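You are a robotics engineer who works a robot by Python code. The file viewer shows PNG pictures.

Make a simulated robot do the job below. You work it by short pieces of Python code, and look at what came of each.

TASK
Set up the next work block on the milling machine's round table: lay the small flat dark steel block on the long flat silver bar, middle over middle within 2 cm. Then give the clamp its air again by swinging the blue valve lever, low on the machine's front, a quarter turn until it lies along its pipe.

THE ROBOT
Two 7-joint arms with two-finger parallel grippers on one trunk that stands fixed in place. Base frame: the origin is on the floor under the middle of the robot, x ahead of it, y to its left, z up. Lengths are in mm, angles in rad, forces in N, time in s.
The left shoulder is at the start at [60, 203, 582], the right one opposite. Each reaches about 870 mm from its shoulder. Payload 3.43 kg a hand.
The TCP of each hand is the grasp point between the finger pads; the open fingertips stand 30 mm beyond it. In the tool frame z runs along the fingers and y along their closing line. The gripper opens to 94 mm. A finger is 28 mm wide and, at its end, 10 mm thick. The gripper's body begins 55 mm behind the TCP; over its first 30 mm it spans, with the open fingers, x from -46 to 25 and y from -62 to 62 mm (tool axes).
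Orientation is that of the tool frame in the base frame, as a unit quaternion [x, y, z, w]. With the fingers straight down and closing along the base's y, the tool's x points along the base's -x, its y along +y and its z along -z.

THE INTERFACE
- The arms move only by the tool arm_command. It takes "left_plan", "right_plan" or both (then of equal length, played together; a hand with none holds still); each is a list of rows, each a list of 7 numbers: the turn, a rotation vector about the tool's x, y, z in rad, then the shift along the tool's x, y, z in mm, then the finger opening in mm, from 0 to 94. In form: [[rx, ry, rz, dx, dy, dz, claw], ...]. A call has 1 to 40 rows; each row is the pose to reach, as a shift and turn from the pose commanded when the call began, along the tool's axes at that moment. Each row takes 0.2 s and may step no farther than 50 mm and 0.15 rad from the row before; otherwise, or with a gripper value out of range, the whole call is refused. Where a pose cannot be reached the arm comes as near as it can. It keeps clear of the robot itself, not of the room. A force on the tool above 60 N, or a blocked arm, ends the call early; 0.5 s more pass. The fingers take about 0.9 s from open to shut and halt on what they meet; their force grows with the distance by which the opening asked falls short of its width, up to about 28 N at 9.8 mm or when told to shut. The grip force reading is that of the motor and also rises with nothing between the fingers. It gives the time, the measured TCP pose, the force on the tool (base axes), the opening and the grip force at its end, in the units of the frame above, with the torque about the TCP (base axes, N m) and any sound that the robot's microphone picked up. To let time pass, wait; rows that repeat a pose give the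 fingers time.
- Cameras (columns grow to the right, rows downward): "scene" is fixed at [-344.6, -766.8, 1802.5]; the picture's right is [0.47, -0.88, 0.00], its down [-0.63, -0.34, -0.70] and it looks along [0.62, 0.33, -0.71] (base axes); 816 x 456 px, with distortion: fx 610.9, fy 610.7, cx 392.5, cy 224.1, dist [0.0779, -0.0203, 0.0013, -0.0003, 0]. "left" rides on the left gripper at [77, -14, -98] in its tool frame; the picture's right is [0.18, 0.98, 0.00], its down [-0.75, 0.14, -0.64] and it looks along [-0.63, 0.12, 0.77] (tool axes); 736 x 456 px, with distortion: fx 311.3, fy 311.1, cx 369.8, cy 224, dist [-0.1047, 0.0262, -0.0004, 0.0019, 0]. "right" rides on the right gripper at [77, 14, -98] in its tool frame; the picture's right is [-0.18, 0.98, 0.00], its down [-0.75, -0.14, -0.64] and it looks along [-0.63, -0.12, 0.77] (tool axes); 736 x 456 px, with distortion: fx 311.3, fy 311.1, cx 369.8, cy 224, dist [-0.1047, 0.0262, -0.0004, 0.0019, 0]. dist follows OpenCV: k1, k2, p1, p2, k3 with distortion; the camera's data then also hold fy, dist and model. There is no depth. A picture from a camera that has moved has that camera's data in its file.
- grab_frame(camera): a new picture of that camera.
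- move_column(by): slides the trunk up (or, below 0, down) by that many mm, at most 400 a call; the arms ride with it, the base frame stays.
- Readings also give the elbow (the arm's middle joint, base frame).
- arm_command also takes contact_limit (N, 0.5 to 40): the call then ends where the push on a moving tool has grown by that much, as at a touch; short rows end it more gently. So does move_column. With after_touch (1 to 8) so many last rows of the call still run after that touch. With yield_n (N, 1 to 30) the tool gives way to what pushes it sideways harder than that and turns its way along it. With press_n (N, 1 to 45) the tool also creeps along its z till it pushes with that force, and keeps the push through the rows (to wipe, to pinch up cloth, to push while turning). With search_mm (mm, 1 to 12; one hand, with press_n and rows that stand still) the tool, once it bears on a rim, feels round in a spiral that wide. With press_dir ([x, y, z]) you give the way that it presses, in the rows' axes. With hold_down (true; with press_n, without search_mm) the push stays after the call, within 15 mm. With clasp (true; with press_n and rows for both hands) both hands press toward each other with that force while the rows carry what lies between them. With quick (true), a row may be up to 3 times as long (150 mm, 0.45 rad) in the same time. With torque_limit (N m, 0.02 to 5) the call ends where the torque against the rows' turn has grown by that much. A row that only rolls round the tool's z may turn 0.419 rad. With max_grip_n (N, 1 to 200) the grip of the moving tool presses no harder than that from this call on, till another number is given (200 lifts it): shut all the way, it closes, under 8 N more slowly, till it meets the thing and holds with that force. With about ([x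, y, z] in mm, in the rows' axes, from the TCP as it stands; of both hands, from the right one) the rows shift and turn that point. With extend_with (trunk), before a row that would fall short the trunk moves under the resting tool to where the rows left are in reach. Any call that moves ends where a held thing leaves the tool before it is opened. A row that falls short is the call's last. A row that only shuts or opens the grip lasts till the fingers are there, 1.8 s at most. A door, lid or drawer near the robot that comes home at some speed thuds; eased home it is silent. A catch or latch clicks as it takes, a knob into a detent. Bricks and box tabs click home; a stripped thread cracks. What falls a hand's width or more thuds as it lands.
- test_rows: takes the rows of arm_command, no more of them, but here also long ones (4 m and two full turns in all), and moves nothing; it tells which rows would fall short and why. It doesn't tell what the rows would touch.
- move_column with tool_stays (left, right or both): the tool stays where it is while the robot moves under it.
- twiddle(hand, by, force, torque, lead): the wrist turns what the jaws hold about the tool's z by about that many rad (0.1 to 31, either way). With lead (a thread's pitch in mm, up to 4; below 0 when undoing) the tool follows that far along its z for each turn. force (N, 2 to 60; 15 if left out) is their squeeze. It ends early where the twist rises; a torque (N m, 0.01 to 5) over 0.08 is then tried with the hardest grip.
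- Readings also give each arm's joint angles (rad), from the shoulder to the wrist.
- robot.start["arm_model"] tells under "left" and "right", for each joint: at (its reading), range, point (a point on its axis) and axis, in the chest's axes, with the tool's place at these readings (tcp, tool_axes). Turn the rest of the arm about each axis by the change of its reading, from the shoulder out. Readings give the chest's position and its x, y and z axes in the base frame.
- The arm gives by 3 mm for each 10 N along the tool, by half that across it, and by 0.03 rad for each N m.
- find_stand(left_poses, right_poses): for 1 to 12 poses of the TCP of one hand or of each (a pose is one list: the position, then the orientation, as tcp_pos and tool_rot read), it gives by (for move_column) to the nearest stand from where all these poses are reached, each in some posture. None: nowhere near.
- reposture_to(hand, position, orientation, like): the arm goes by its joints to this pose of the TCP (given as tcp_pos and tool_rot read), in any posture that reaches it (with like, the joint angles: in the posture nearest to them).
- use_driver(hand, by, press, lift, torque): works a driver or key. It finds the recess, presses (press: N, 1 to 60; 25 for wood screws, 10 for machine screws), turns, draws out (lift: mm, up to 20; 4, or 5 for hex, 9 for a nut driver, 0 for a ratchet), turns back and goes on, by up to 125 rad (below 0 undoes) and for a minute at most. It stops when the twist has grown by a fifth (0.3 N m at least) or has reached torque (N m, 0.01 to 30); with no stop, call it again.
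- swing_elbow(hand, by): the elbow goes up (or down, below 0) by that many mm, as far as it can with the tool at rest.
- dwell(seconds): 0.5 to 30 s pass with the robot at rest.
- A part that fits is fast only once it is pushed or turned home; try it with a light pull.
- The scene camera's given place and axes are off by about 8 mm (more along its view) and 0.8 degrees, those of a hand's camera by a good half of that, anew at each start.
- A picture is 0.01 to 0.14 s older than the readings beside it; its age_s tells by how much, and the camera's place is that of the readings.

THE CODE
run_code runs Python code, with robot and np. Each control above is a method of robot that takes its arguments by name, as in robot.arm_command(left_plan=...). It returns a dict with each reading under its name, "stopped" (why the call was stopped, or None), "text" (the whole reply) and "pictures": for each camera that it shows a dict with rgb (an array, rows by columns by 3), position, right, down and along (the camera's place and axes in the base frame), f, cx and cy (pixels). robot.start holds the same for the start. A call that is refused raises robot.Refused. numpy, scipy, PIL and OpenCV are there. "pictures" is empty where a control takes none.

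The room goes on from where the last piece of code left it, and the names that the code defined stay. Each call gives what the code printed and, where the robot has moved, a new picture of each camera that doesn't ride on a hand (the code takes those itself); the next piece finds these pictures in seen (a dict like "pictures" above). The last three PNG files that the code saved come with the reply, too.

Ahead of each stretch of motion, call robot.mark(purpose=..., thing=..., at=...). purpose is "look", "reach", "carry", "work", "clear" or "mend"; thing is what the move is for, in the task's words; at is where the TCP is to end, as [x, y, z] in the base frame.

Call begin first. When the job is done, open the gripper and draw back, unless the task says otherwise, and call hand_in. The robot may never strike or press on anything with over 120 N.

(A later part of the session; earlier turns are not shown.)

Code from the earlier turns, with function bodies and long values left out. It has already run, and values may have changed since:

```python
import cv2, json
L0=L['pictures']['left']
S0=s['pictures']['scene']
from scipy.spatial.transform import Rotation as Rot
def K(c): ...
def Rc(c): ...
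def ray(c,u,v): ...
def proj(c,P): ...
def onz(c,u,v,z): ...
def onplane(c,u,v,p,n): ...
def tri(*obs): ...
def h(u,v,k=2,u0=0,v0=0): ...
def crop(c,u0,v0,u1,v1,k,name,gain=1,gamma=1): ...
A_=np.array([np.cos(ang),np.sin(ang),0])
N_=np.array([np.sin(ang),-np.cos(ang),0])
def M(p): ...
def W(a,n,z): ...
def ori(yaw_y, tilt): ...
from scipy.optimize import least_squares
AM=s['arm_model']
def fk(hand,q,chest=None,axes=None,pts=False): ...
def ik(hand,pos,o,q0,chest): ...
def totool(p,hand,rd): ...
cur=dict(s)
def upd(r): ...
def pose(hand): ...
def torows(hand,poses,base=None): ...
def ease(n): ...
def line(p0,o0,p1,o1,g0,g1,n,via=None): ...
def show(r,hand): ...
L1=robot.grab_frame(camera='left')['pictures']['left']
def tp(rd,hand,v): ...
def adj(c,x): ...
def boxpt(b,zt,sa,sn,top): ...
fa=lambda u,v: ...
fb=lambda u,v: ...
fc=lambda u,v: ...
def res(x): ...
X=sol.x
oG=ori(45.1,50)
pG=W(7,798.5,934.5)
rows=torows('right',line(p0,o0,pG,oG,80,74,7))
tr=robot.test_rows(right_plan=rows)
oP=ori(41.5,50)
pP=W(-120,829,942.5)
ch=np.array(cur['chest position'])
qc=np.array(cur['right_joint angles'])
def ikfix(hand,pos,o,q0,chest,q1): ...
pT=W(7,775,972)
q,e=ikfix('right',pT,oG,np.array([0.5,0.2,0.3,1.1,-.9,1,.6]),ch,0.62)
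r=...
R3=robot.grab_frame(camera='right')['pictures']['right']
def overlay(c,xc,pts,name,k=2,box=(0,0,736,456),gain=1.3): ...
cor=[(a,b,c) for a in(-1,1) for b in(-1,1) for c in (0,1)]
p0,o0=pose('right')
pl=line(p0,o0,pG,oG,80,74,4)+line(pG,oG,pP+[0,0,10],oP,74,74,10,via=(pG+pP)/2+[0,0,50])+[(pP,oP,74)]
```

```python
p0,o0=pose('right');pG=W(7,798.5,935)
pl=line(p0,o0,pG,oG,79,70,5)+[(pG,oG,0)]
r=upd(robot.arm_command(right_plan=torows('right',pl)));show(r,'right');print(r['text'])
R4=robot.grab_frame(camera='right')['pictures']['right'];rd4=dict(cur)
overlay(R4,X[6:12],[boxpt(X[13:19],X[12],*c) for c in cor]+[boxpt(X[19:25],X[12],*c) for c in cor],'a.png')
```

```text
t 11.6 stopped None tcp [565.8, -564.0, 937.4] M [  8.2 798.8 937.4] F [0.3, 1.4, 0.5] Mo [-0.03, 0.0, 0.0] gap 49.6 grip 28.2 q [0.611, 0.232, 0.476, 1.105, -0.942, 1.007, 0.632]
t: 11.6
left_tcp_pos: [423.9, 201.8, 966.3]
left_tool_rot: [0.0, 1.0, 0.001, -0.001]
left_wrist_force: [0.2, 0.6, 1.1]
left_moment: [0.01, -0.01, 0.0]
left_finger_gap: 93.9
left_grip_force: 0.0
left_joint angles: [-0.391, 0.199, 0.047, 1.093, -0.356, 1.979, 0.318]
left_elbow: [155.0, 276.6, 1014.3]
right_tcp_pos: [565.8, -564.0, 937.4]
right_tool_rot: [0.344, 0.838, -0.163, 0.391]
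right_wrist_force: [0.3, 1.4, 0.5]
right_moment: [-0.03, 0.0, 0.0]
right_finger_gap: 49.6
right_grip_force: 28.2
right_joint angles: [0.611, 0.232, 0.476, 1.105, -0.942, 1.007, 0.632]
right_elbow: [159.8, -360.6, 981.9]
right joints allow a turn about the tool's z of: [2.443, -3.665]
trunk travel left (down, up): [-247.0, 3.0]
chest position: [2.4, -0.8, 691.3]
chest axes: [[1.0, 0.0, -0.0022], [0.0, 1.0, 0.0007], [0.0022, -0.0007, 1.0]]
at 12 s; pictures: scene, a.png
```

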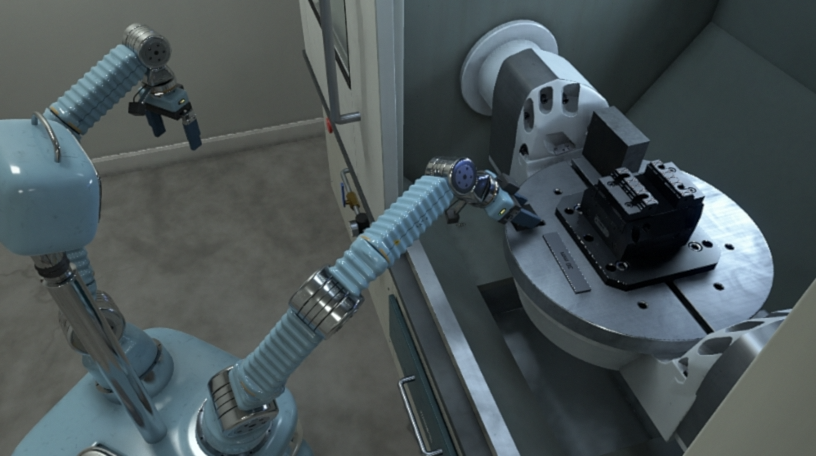

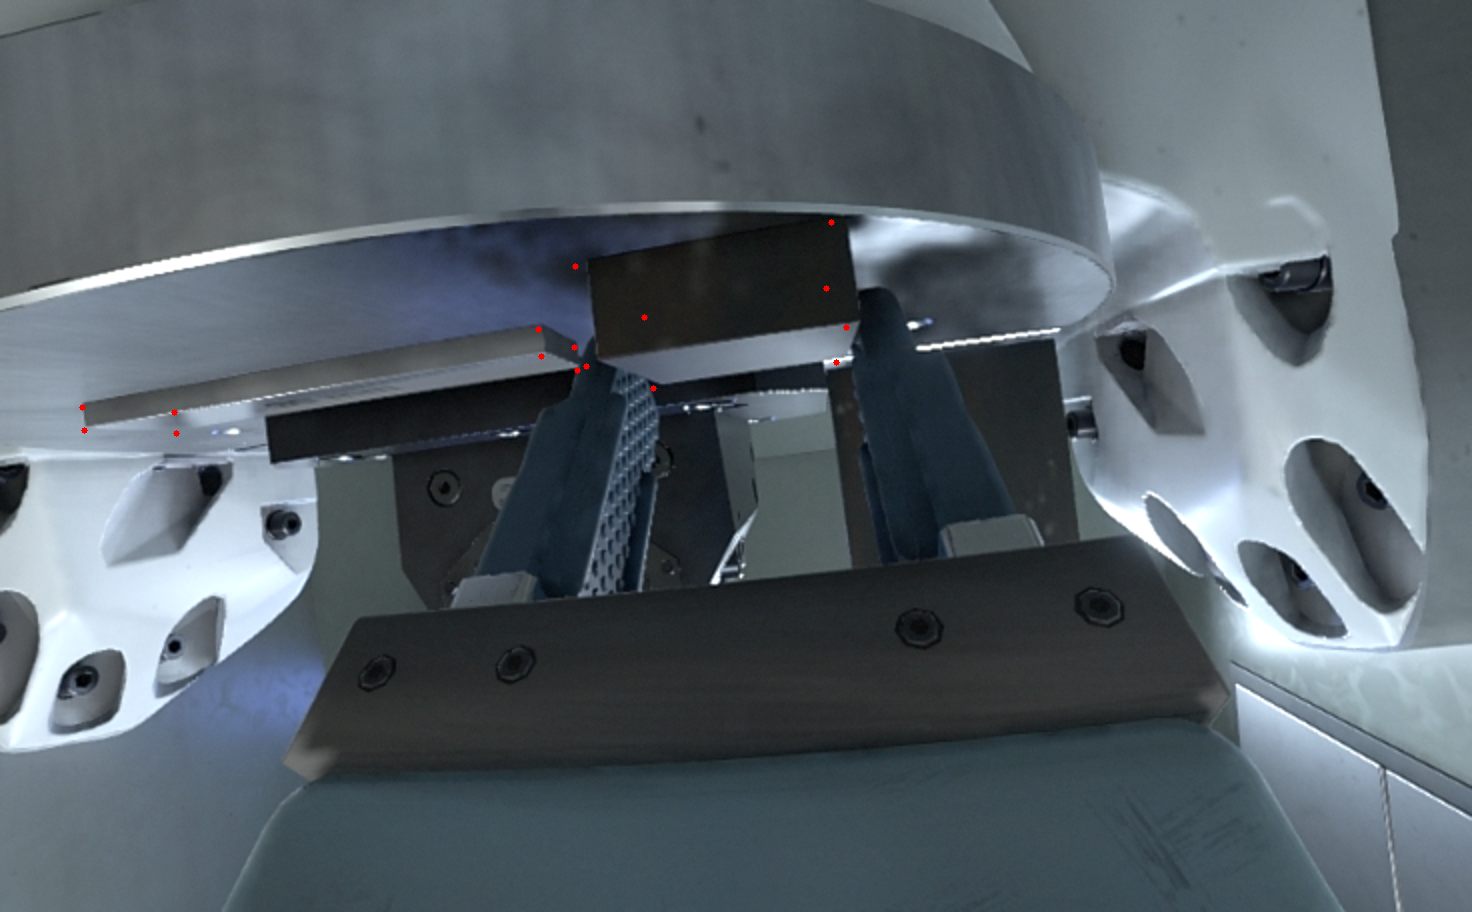

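```python
p0,o0=pose('right');oP=Rot.from_rotvec([0,0,np.radians(-3.6)])*o0
pP=W(-119.5,828.8,945.2)
robot.mark(purpose='carry',thing='small flat dark steel block',at=[float(x) for x in pP])
def bez(P,o0,o1,g0,g1,n):
    rv=(o0.inv()*o1).as_rotvec();out=[]
    for u in ease(n):
        Q=[np.array(p,float) for p in P]
        while len(Q)>1: Q=[(1-u)*Q[i]+u*Q[i+1] for i in range(len(Q)-1)]
        out.append((Q[0],o0*Rot.from_rotvec(rv*u),g0+(g1-g0)*u))
    return out
pl=bez([p0,p0+[0,0,28],p0+[0,0,42],pP+[0,0,28],pP+[0,0,10]],o0,oP,0,0,12)
rows=torows('right',pl);tr=robot.test_rows(right_plan=rows);print(tr['text'])
if 'every row' in tr['text']:
    r=upd(robot.arm_command(right_plan=rows));show(r,'right');print(r['right_tool_rot'],oP.as_quat())
    R5=robot.grab_frame(camera='right')['pictures']['right'];rd5=dict(cur)
    overlay(R5,X[6:12],[boxpt(X[19:25],X[12],*c) for c in cor],'a.png')
    crop(R5,280,90,450,210,8,'b.png',1.5,.7);crop(R4,280,90,450,210,8,'c.png',1.5,.7)
```

```text
every row is in reach
t 15.1 stopped None tcp [495.6, -675.2, 953.0] M [-119.8  829.   953. ] F [-0.7, 0.0, -3.8] Mo [0.06, 0.01, 0.0] gap 49.6 grip 28.1 q [0.836, 0.239, 0.44, 0.913, -0.688, 0.998, 0.321]
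[0.372, 0.827, -0.173, 0.384] [ 0.37   0.827 -0.175  0.386]
at 15 s; pictures: scene, a.png, b.png, c.png
```

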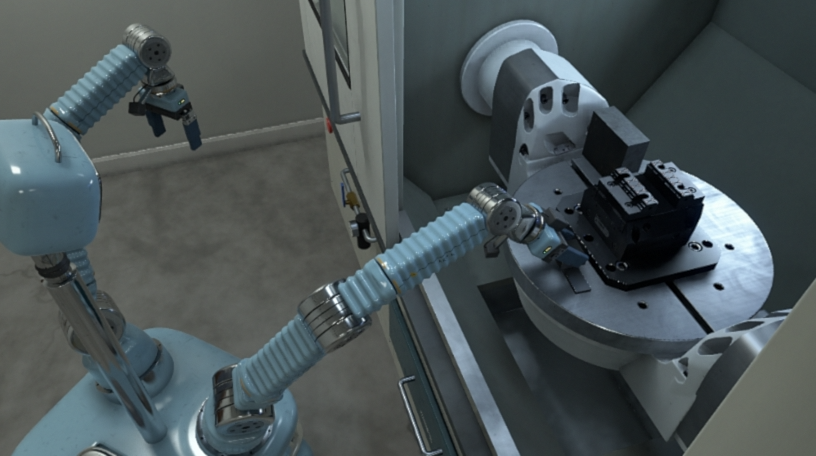

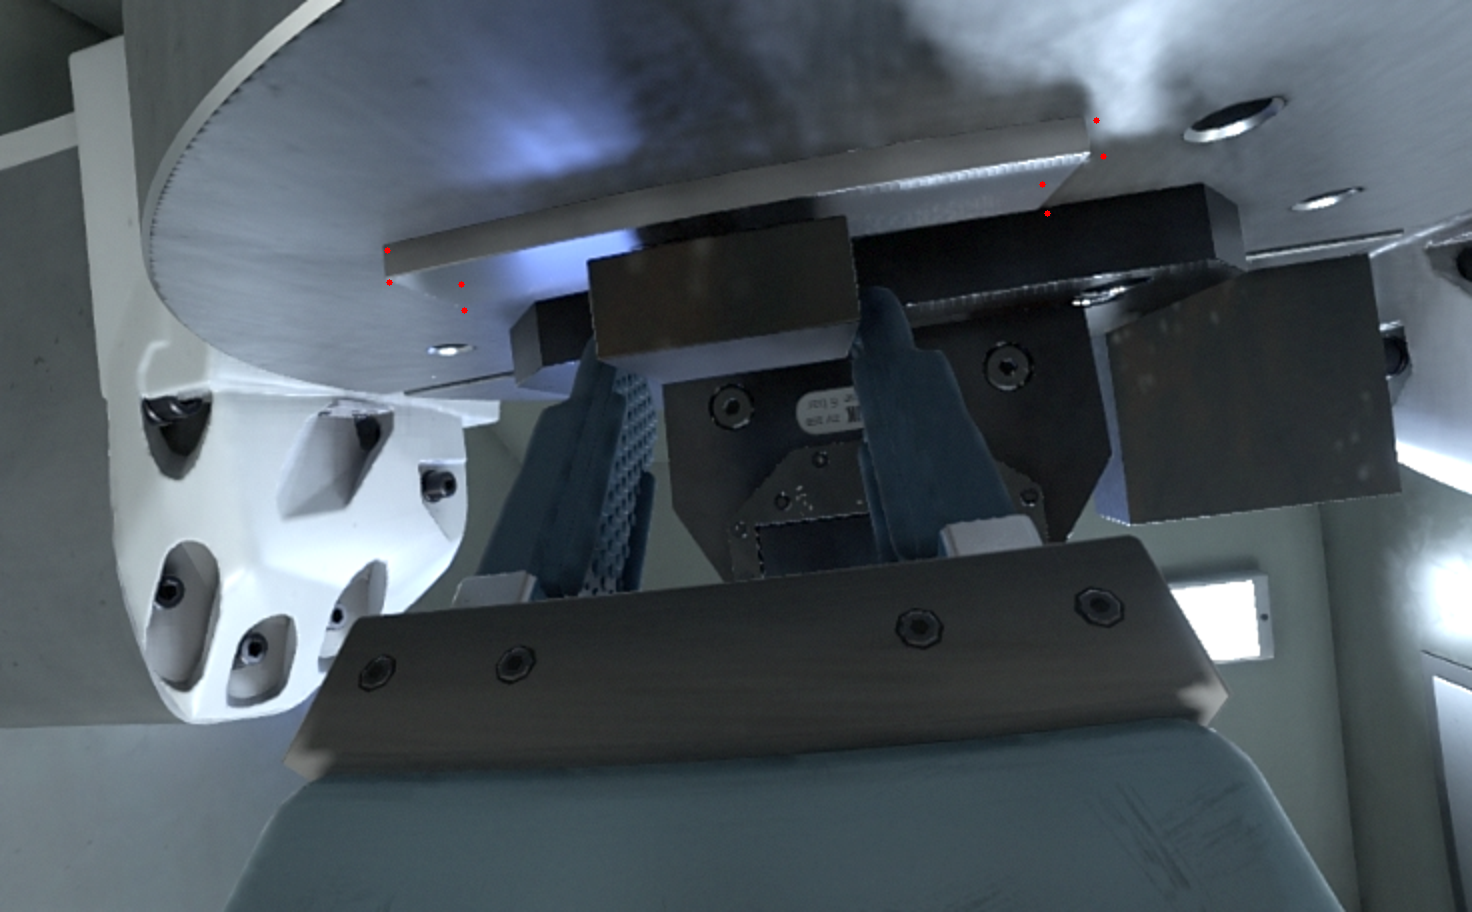

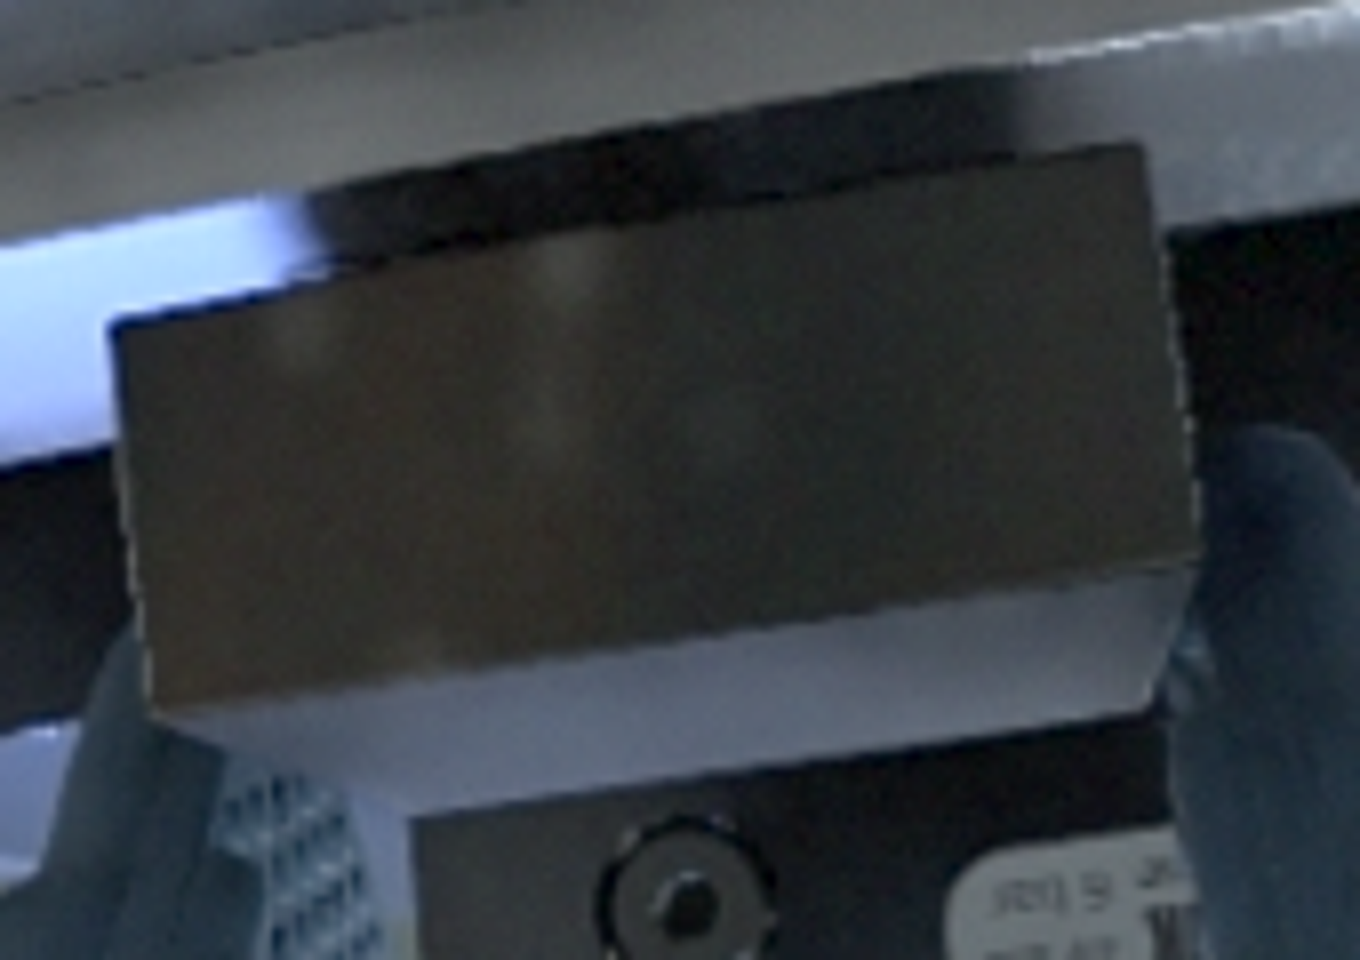

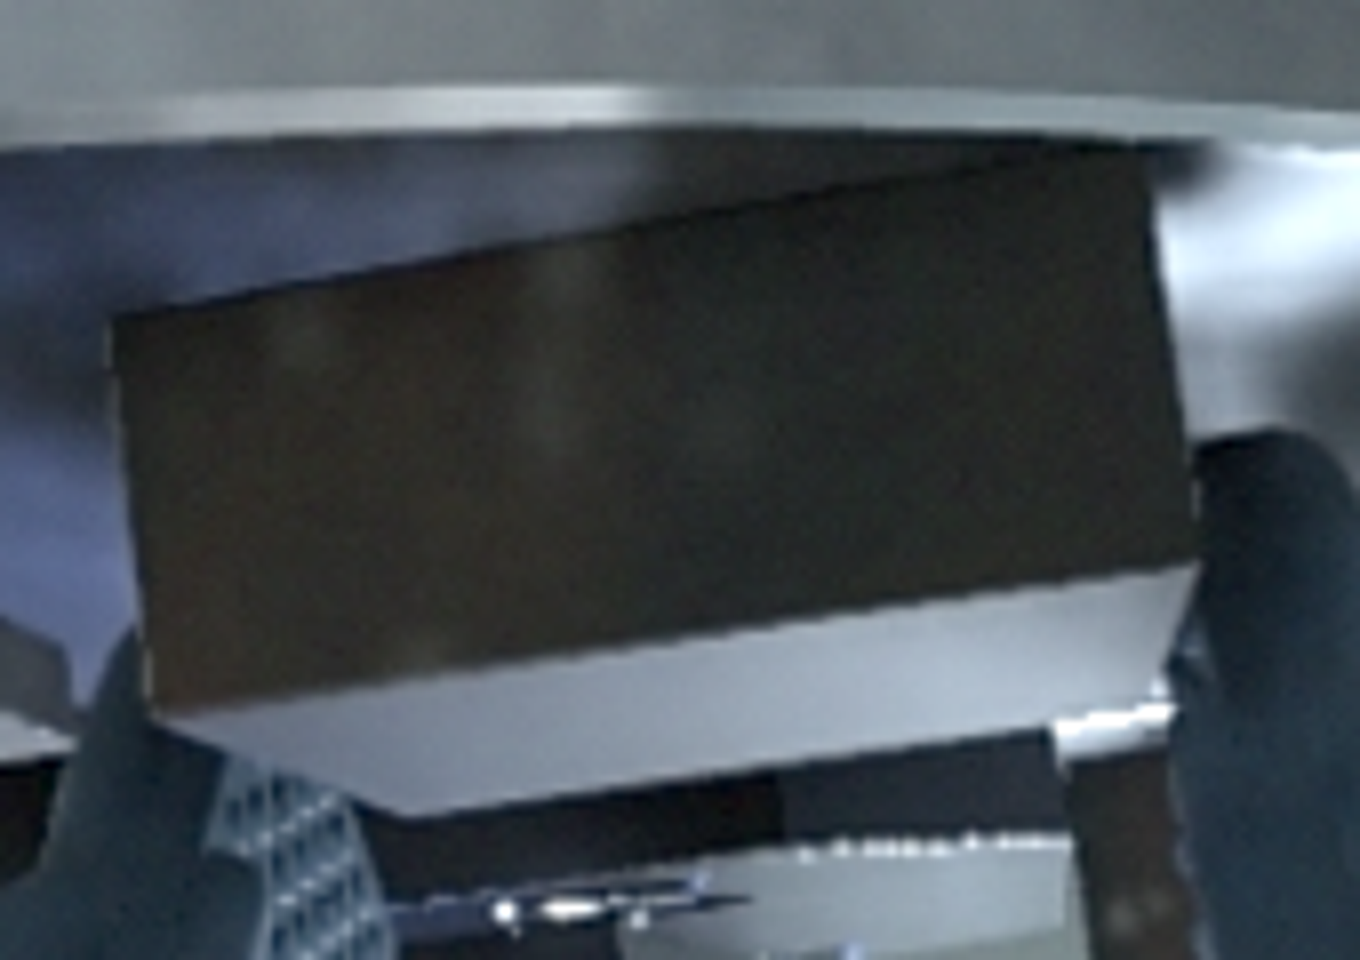

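```python
Ra=adj(R5,X[6:12])
def fitbox(c,obs,dims,x0):
    f=lambda x:np.concatenate([proj(c,boxpt([x[0],x[1],x[2],*dims],x[3],*sg))[0]-uv for sg,uv in obs])
    r=least_squares(f,x0);return r.x,np.abs(r.fun).max()
g=lambda u,v:h(u,v,8,280,90)
print(fitbox(Ra,[((-1,-1,0),g(107,320)),((1,-1,0),g(1143,137)),((-1,-1,1),g(155,717)),((1,-1,1),g(1203,560)),((-1,1,1),g(408,820)),((1,1,1),g(1143,708))],(50,50,20),[-120,840,0,915]))
print(fitbox(Ra,[((-1,-1,0),h(384,245)),((-1,-1,1),h(386,277)),((1,-1,0),h(1085,115)),((1,-1,1),h(1091,152)),((1,1,1),h(1040,208))],(150,30,8),[-120,840,0,900]))
```

```text
(array([-121.493,  843.443,    0.057,  914.008]), np.float64(0.616506254503463))
(array([-121.446,  841.305,    0.049,  898.329]), np.float64(0.7354916705685923))
at 15 s; pictures: none, as the robot has not moved
```

```python
p0,o0=pose('right')
pl=[(p0+W(0,dn,dz),o0,0) for dn,dz in [(-1,-3),(-1.5,-5.5),(-1.5,-7),(-1.5,-8.2),(-1.5,-9.2),(-1.5,-10.2),(-1.5,-11)]]
r=upd(robot.arm_command(right_plan=torows('right',pl),contact_limit=4));show(r,'right')
R6=robot.grab_frame(camera='right')['pictures']['right'];crop(R6,170,40,570,240,3,'a.png',1.5,.7)
# valve, from the pictures at hand
Sa=adj(S0,X[:6])
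print('gauge',M(tri((Sa,*h(372,710,9,310,150)),(L0,*h(331,372)),(L1,*h(390,309)))[0]))
print('regtop',M(tri((Sa,*h(467,610,9,310,150)),(L0,*h(285,417)),(L1,*h(349,346)))[0]))
print('bend far',M(tri((Sa,*h(293,195,9,310,150)),(L1,*h(545,484)))[0]))
print('bend near',M(tri((Sa,*h(520,800,9,310,150)),(L0,*h(243,350)),(L1,*h(315,288)))[0]))
```

```text
t 17.2 stopped stopped in row 7 (right hand): the force on the tool changed by as much as was asked; the commanded pose now lies on the row's line, as far along as the tool got tcp [494.6, -673.9, 946.0] M [-119.6  827.3  946. ] F [-0.8, -0.3, -1.9] Mo [0.02, 0.04, -0.02] gap 49.6 grip 27.9 q [0.848, 0.22, 0.431, 0.967, -0.682, 0.963, 0.337]
gauge [414.485 523.912 554.541]
regtop [413.171 556.736 590.856]
bend far [657.247 557.675 559.688]
bend near [358.765 558.126 561.618]
at 17 s; pictures: scene, a.png
```

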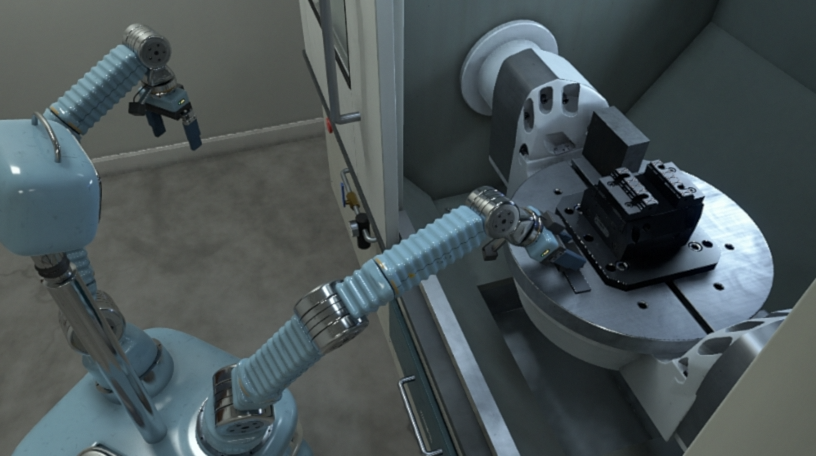

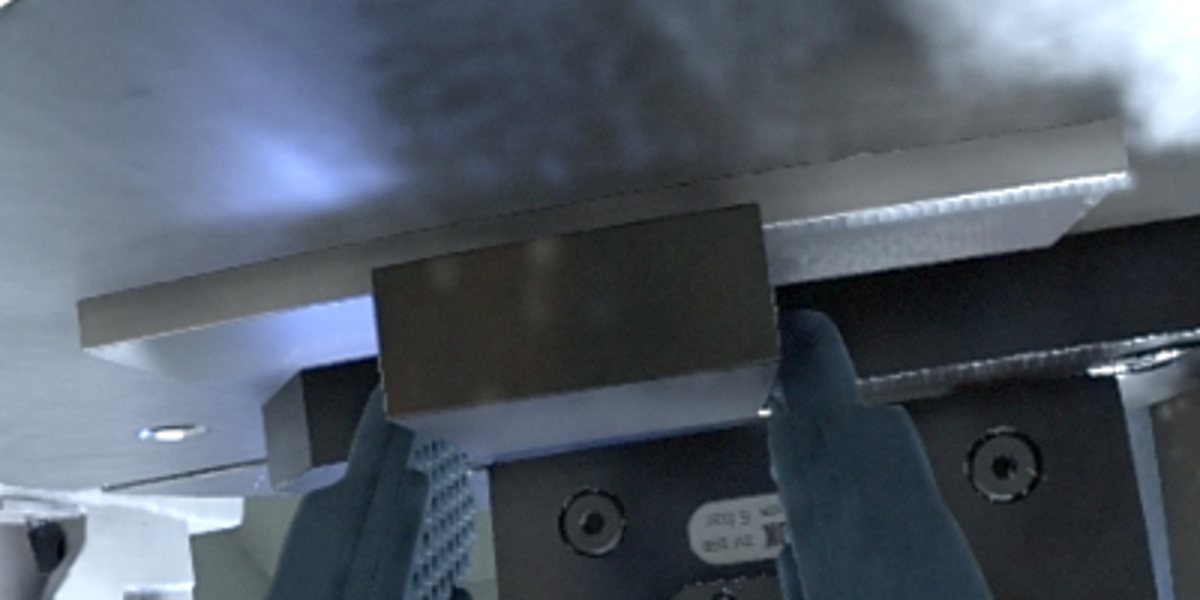

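```python
p0,o0=pose('right');zt=o0.apply([0,0,1])
pOut=W(-140,550,990);oOut=ori(41.5,35)
pl=[(p0,o0,72)]+bez([p0,p0-zt*70,pOut+N_*100,pOut],o0,oOut,72,80,11)
rows=torows('right',pl);tr=robot.test_rows(right_plan=rows);print(tr['text'])
if 'every row' in tr['text']:
    robot.mark(purpose='clear',thing='small flat dark steel block',at=[float(x) for x in pOut])
    r=upd(robot.arm_command(right_plan=rows));show(r,'right');print(r['chest position'])
    R7=robot.grab_frame(camera='right')['pictures']['right'];S7=robot.grab_frame(camera='scene')['pictures']['scene']
    ideal=[X[19],X[20],X[21],49,49,19.5]
    pts=[boxpt(X[19:25],X[12],*c) for c in cor]+[boxpt(ideal,X[12]+7.5,*c) for c in cor]
    overlay(S7,X[:6],pts,'a.png',9,(498,195,613,305));overlay(R7,X[6:12],pts,'b.png',5,(260,100,480,260))
    crop(S0,325,160,385,250,12,'c.png',1.8,.7)
```

```text
every row is in reach
t 21.1 stopped None tcp [286.0, -488.6, 989.4] M [-138.5  549.   989.4] F [0.3, 0.0, -0.2] Mo [-0.03, 0.03, 0.04] gap 80.3 grip 0.0 q [0.862, -0.49, 0.272, 1.534, -0.271, 1.267, 0.173]
[1.8, -0.0, 691.6]
at 21 s; pictures: scene, a.png, b.png, c.png
```

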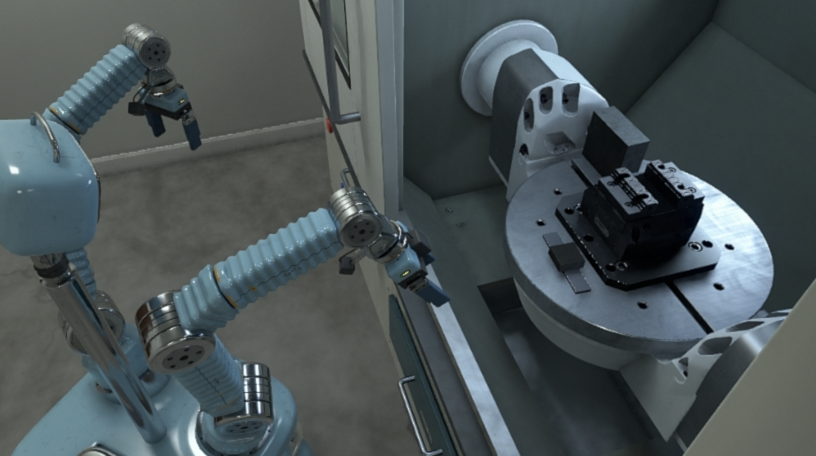

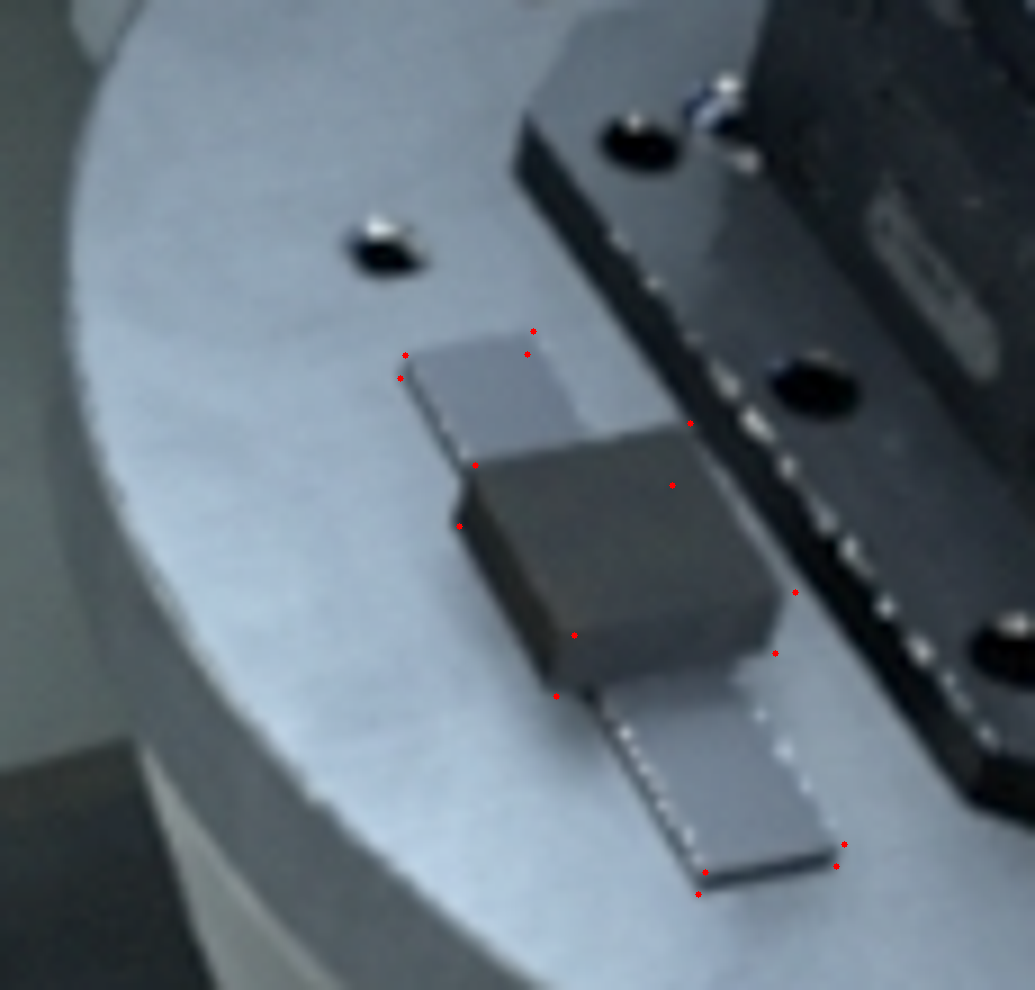

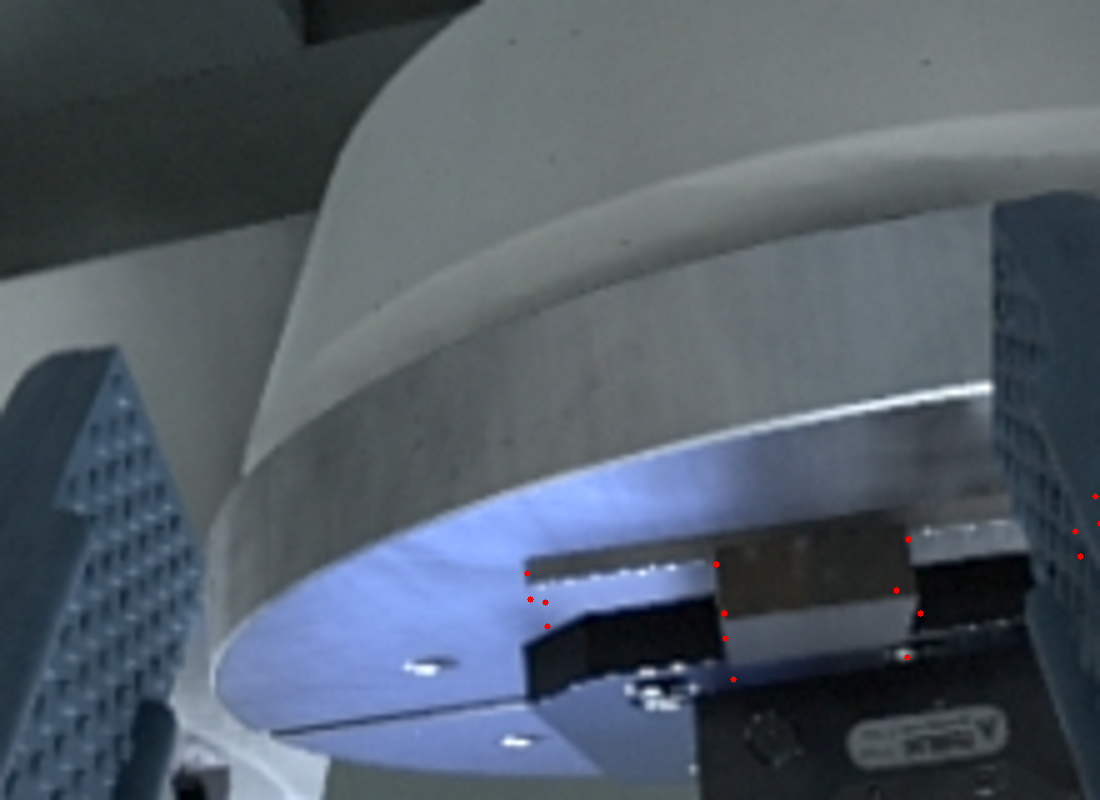

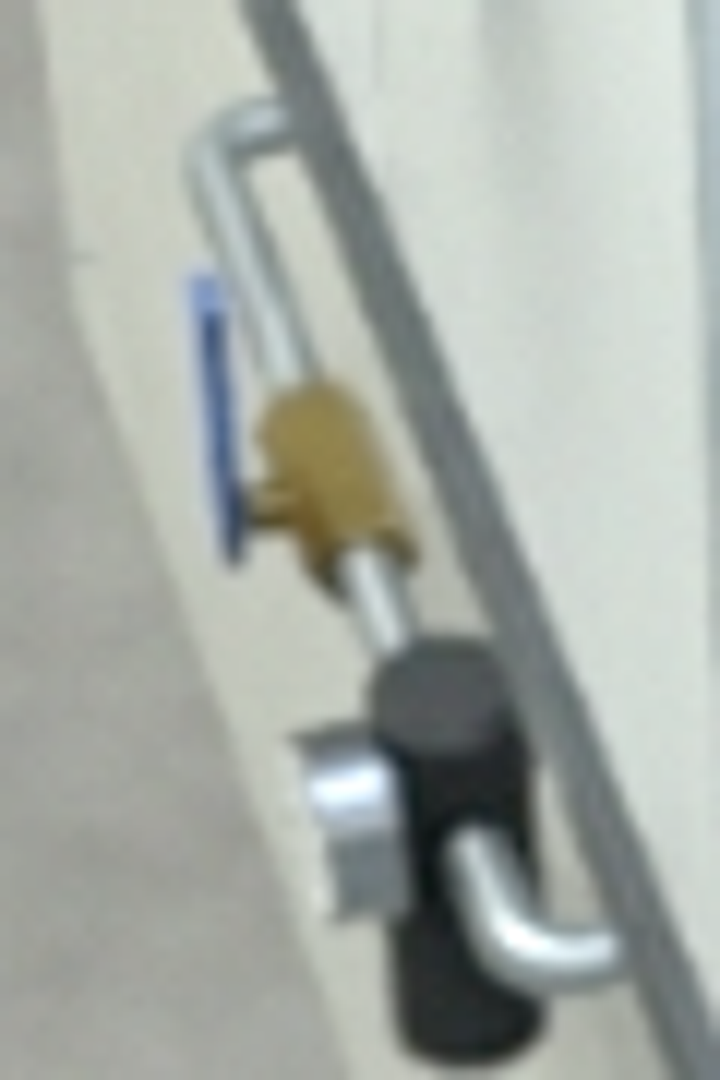

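```python
g=lambda u,v:h(u,v,12,325,160)
print('body',M(onz(Sa,*g(333,485),558)),'stem end',M(onz(Sa,*g(232,513),558)))
nl=M(onz(Sa,*g(232,513),558))[1]
for uv in [(203,272),(213,312),(234,570)]: print(M(onplane(Sa,*g(*uv),W(0,nl,0),N_)),M(onplane(Sa,*g(*uv),W(515,0,0),A_)))
print('left now',M(cur['left_tcp_pos']),cur['left_joint angles'],M(cur['left_elbow']))
print('handle',[M(onplane(Sa,*h(718,233),W(0,n,0),N_)).round() for n in (590,)],M(onz(Sa,*h(672,240),M(onplane(Sa,*h(718,233),W(0,590,0),N_))[2])))
print('rail',M(tri((L0,*h(183,565)),(L1,*h(277,453)))[0]),'screw',M(tri((L0,*h(21,370)),(L1,*h(148,293)))[0]),M(tri((L0,*h(250,229)),(L1,*h(312,191)))[0]))
ch=np.array(cur['chest position']);ql=np.array(cur['left_joint angles'])
p0,o0=pose('left');oV=ori(44.5,90)
piv=W(515,505,558);pV=piv+[0,0,50];pA=W(515,425,615)
pl=line(p0,o0,pA,oV,94,50,18)
for sgn in (1,-1):
    arc=[(piv+Rot.from_rotvec(N_*t*sgn).apply(pV-piv),Rot.from_rotvec(N_*t*sgn)*oV,50) for t in np.linspace(0,np.pi/2,13)]
    print(sgn,M(arc[-1][0]),robot.test_rows(left_plan=torows('left',pl+line(pA,oV,pV,oV,50,50,4)+arc))['text'])
q=ql
for p,o,_ in pl[2::3]+[(pV,oV,0)]:
    q,e=ik('left',p,o,q,ch);print(M(p).round(),q.round(2),round(e,1),M(fk('left',q,ch,pts=True)[2][3]).round())
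```

```text
body [529.99  559.658 558.   ] stem end [527.595 533.509 558.   ]
[537.172 533.509 629.029] [515.    529.666 648.936]
[528.422 533.509 623.685] [515.    531.167 635.872]
[532.189 533.509 534.26 ] [515.    530.518 551.005]
left now [445.487 153.167 965.1  ] [-0.391, 0.201, 0.047, 1.091, -0.356, 1.979, 0.316] [ 303.135  -90.613 1015.2  ]
handle [array([511., 590., 864.])] [513.667 529.75  864.474]
rail [423.988 555.306 727.794] screw [284.768 585.398 656.927] [285.301 579.151 427.113]
1 [465. 505. 558.] every row is in reach
-1 [565. 505. 558.] every row is in reach
[453. 182. 928.] [-0.36  0.13  0.04  1.33 -0.32  1.65  0.28] 0.0 [ 299. -113. 1018.]
[465. 231. 865.] [-0.31  0.05  0.02  1.65 -0.27  1.11  0.16] 0.0 [ 293. -138. 1019.]
[480. 289. 790.] [-0.18  0.1   0.04  1.94 -0.04  0.44 -0.21] 0.0 [ 306. -128. 1015.]
[495. 347. 715.] [ 0.57  0.44  0.78  2.06 -0.46 -0.14 -0.17] 0.0 [ 415. -113.  950.]
[508. 396. 652.] [ 0.62  0.83  0.78  1.96 -0.78 -0.45 -0.29] 0.0 [494. -81. 846.]
[515. 425. 615.] [ 0.63  1.07  0.77  1.8  -1.1  -0.56 -0.23] 0.0 [519. -58. 772.]
[515. 505. 608.] [ 0.45  1.21  0.77  1.53 -1.11 -0.47 -0.2 ] 0.0 [508.  11. 742.]
at 21 s; pictures: scene
```

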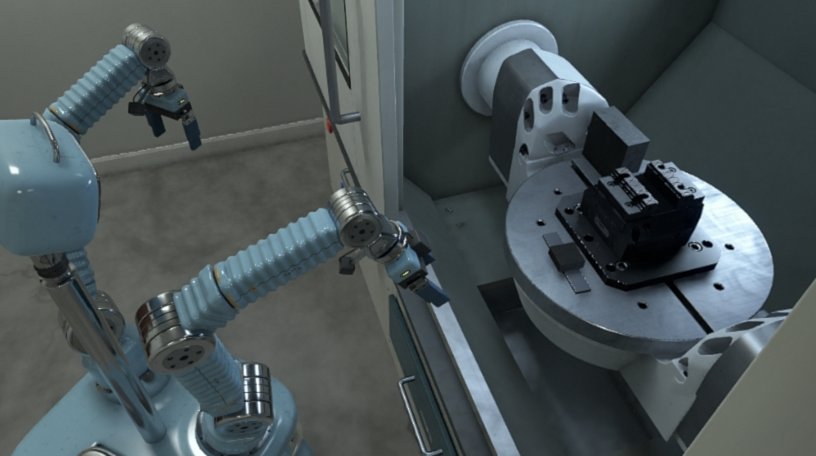

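```python
p0,o0=pose('left');pA=W(530,430,610);oA=ori(44.5,81);pV=W(530,511,608);piv=W(530,511,558)
pl=bez([p0,(p0+pA)/2+W(10,-20,-60),pA],o0,oA,94,50,17)
rows=torows('left',pl)
for sgn in (1,-1):
    arc=[(piv+Rot.from_rotvec(N_*t*sgn).apply(pV-piv),Rot.from_rotvec(N_*t*sgn)*oV,50) for t in np.linspace(0,np.pi/2,13)]
    tr=robot.test_rows(left_plan=torows('left',pl+line(pA,oA,pV,oV,50,50,5)+arc));print(tr['text'])
if 'every row' in tr['text']:
    robot.mark(purpose='reach',thing='blue valve lever',at=[float(x) for x in pV])
    r=upd(robot.arm_command(left_plan=rows));show(r,'left');print(r['chest position'],r['left_tool_rot'],oA.as_quat())
    L2=robot.grab_frame(camera='left')['pictures']['left'];ld2=dict(cur)
    crop(L2,0,0,736,456,2,'a.png',1.6,.8);crop(L2,290,10,470,190,6,'b.png',1.8,.7)
```

```text
every row is in reach
every row is in reach
t 25.6 stopped None tcp [677.3, 64.2, 612.5] M [528.1 428.9 612.5] F [0.1, -0.2, 1.0] Mo [0.02, -0.01, 0.01] gap 51.0 grip 0.0 q [0.803, 1.279, 1.168, 1.759, -0.084, -0.117, -1.466]
[2.2, 0.2, 691.7] [0.294, 0.7, -0.253, 0.599] [ 0.294  0.701 -0.251  0.599]
at 26 s; pictures: scene, a.png, b.png
```

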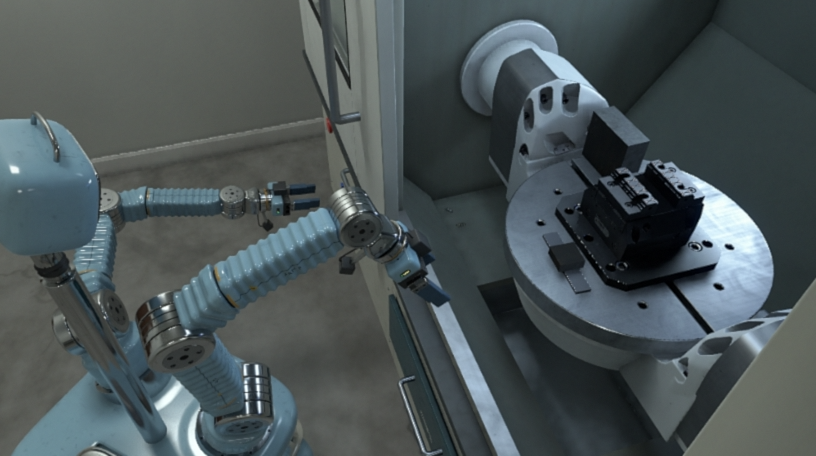

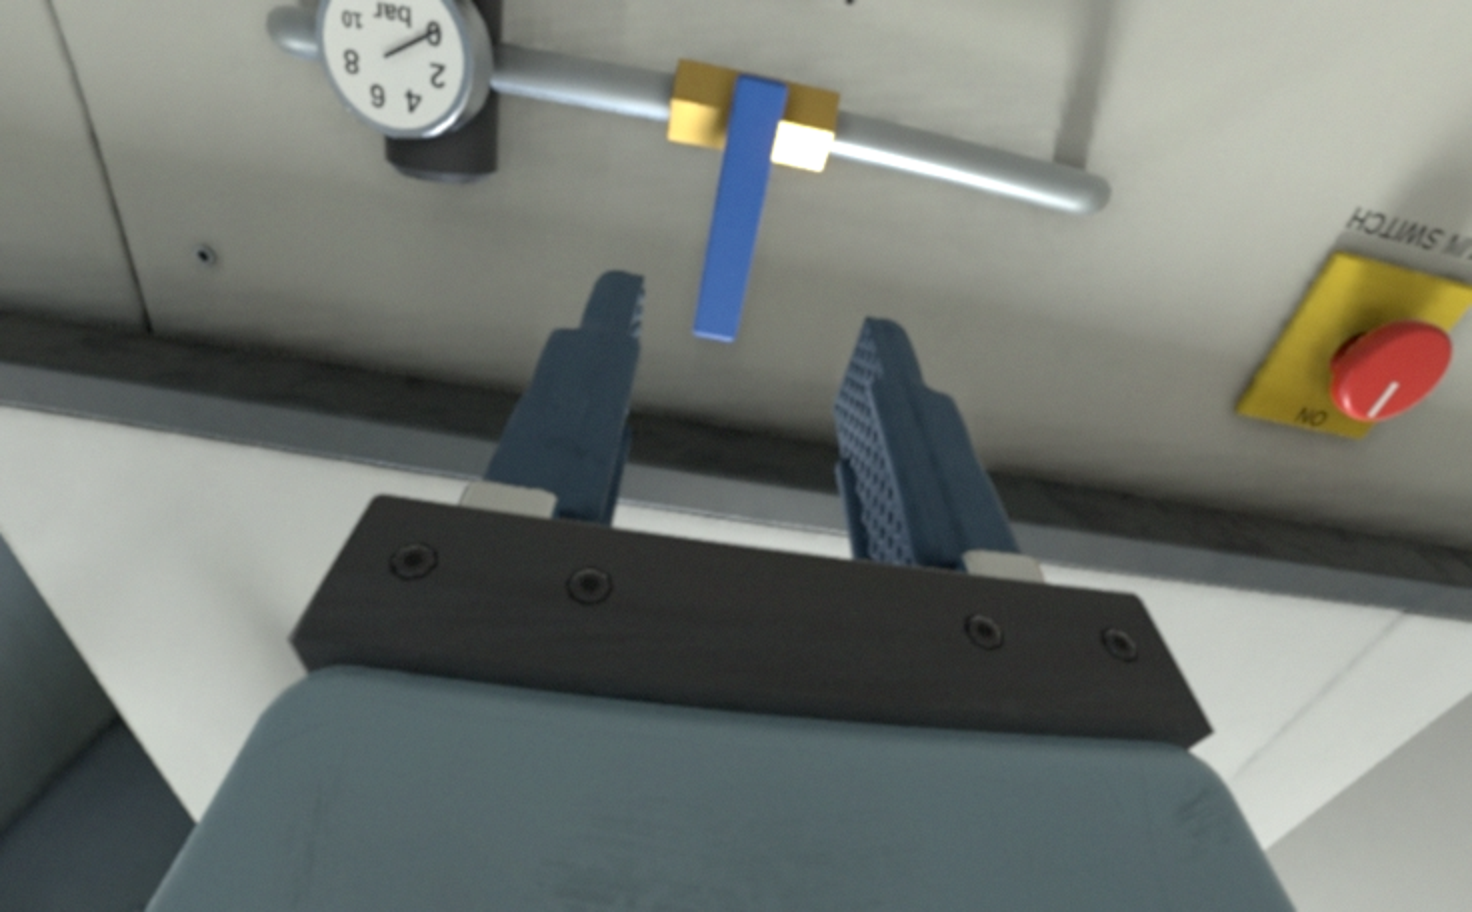

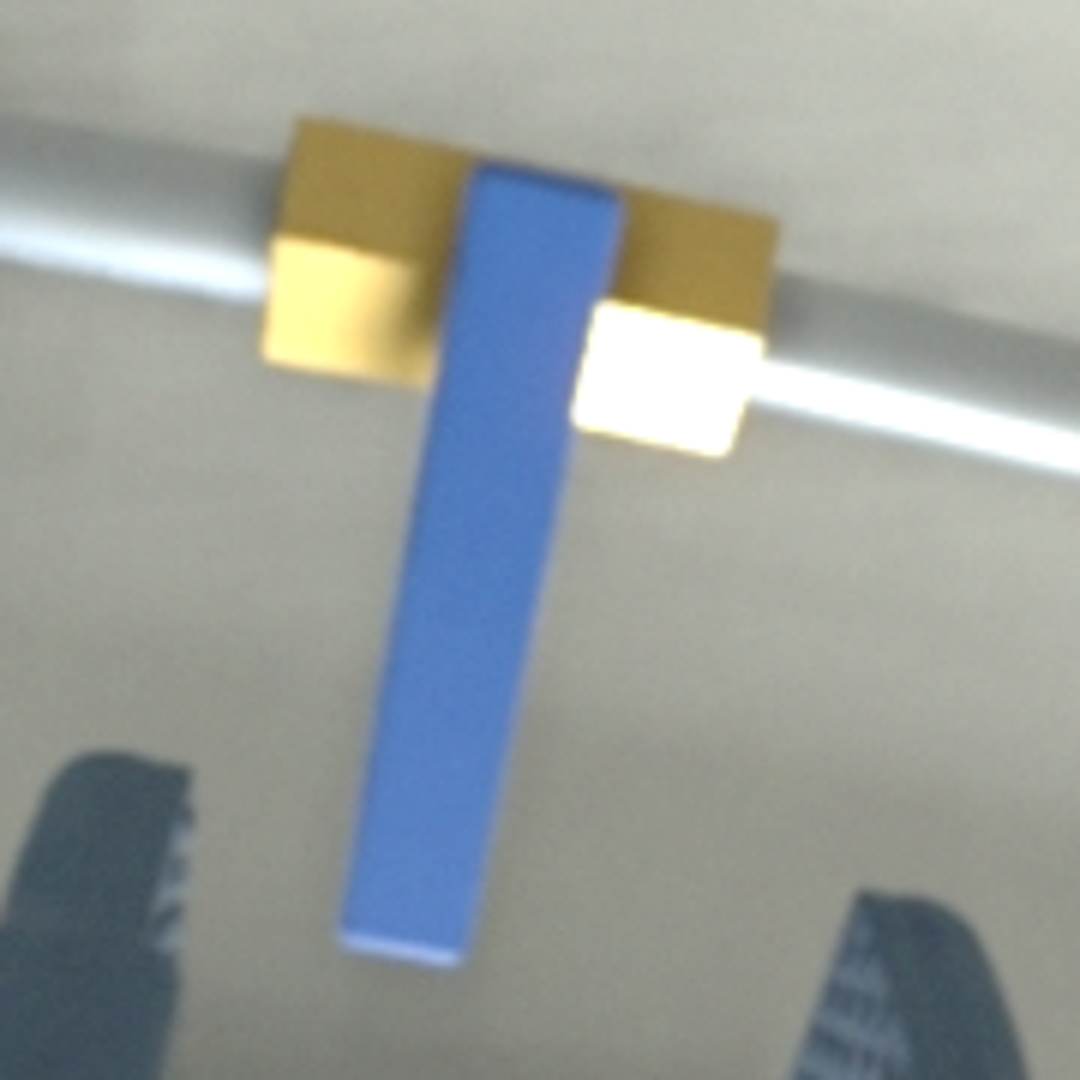

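```python
S8=seen['scene']
crop(S8,275,170,335,225,14,'a.png',1.6,.7)
crop(L0,0,90,220,300,5,'b.png',2,.7);crop(L1,30,70,290,260,5,'c.png',2,.7)
for x in (13.5,-13.5):
  for y in (-33.5,-25.5,25.5,33.5): print(x,y,(proj(adj(S8,X[:6]),tp(ld2,'left',[x,y,30]))[0]-[275,170]+.5)*14)
```

```text
13.5 -33.5 [627.205 513.03 ]
13.5 -25.5 [619.197 487.014]
13.5 25.5 [569.238 324.825]
13.5 33.5 [561.568 299.944]
-13.5 -33.5 [634.856 413.126]
-13.5 -25.5 [626.733 387.142]
-13.5 25.5 [576.074 225.186]
-13.5 33.5 [568.298 200.344]
at 26 s; pictures: a.png, b.png, c.png
```

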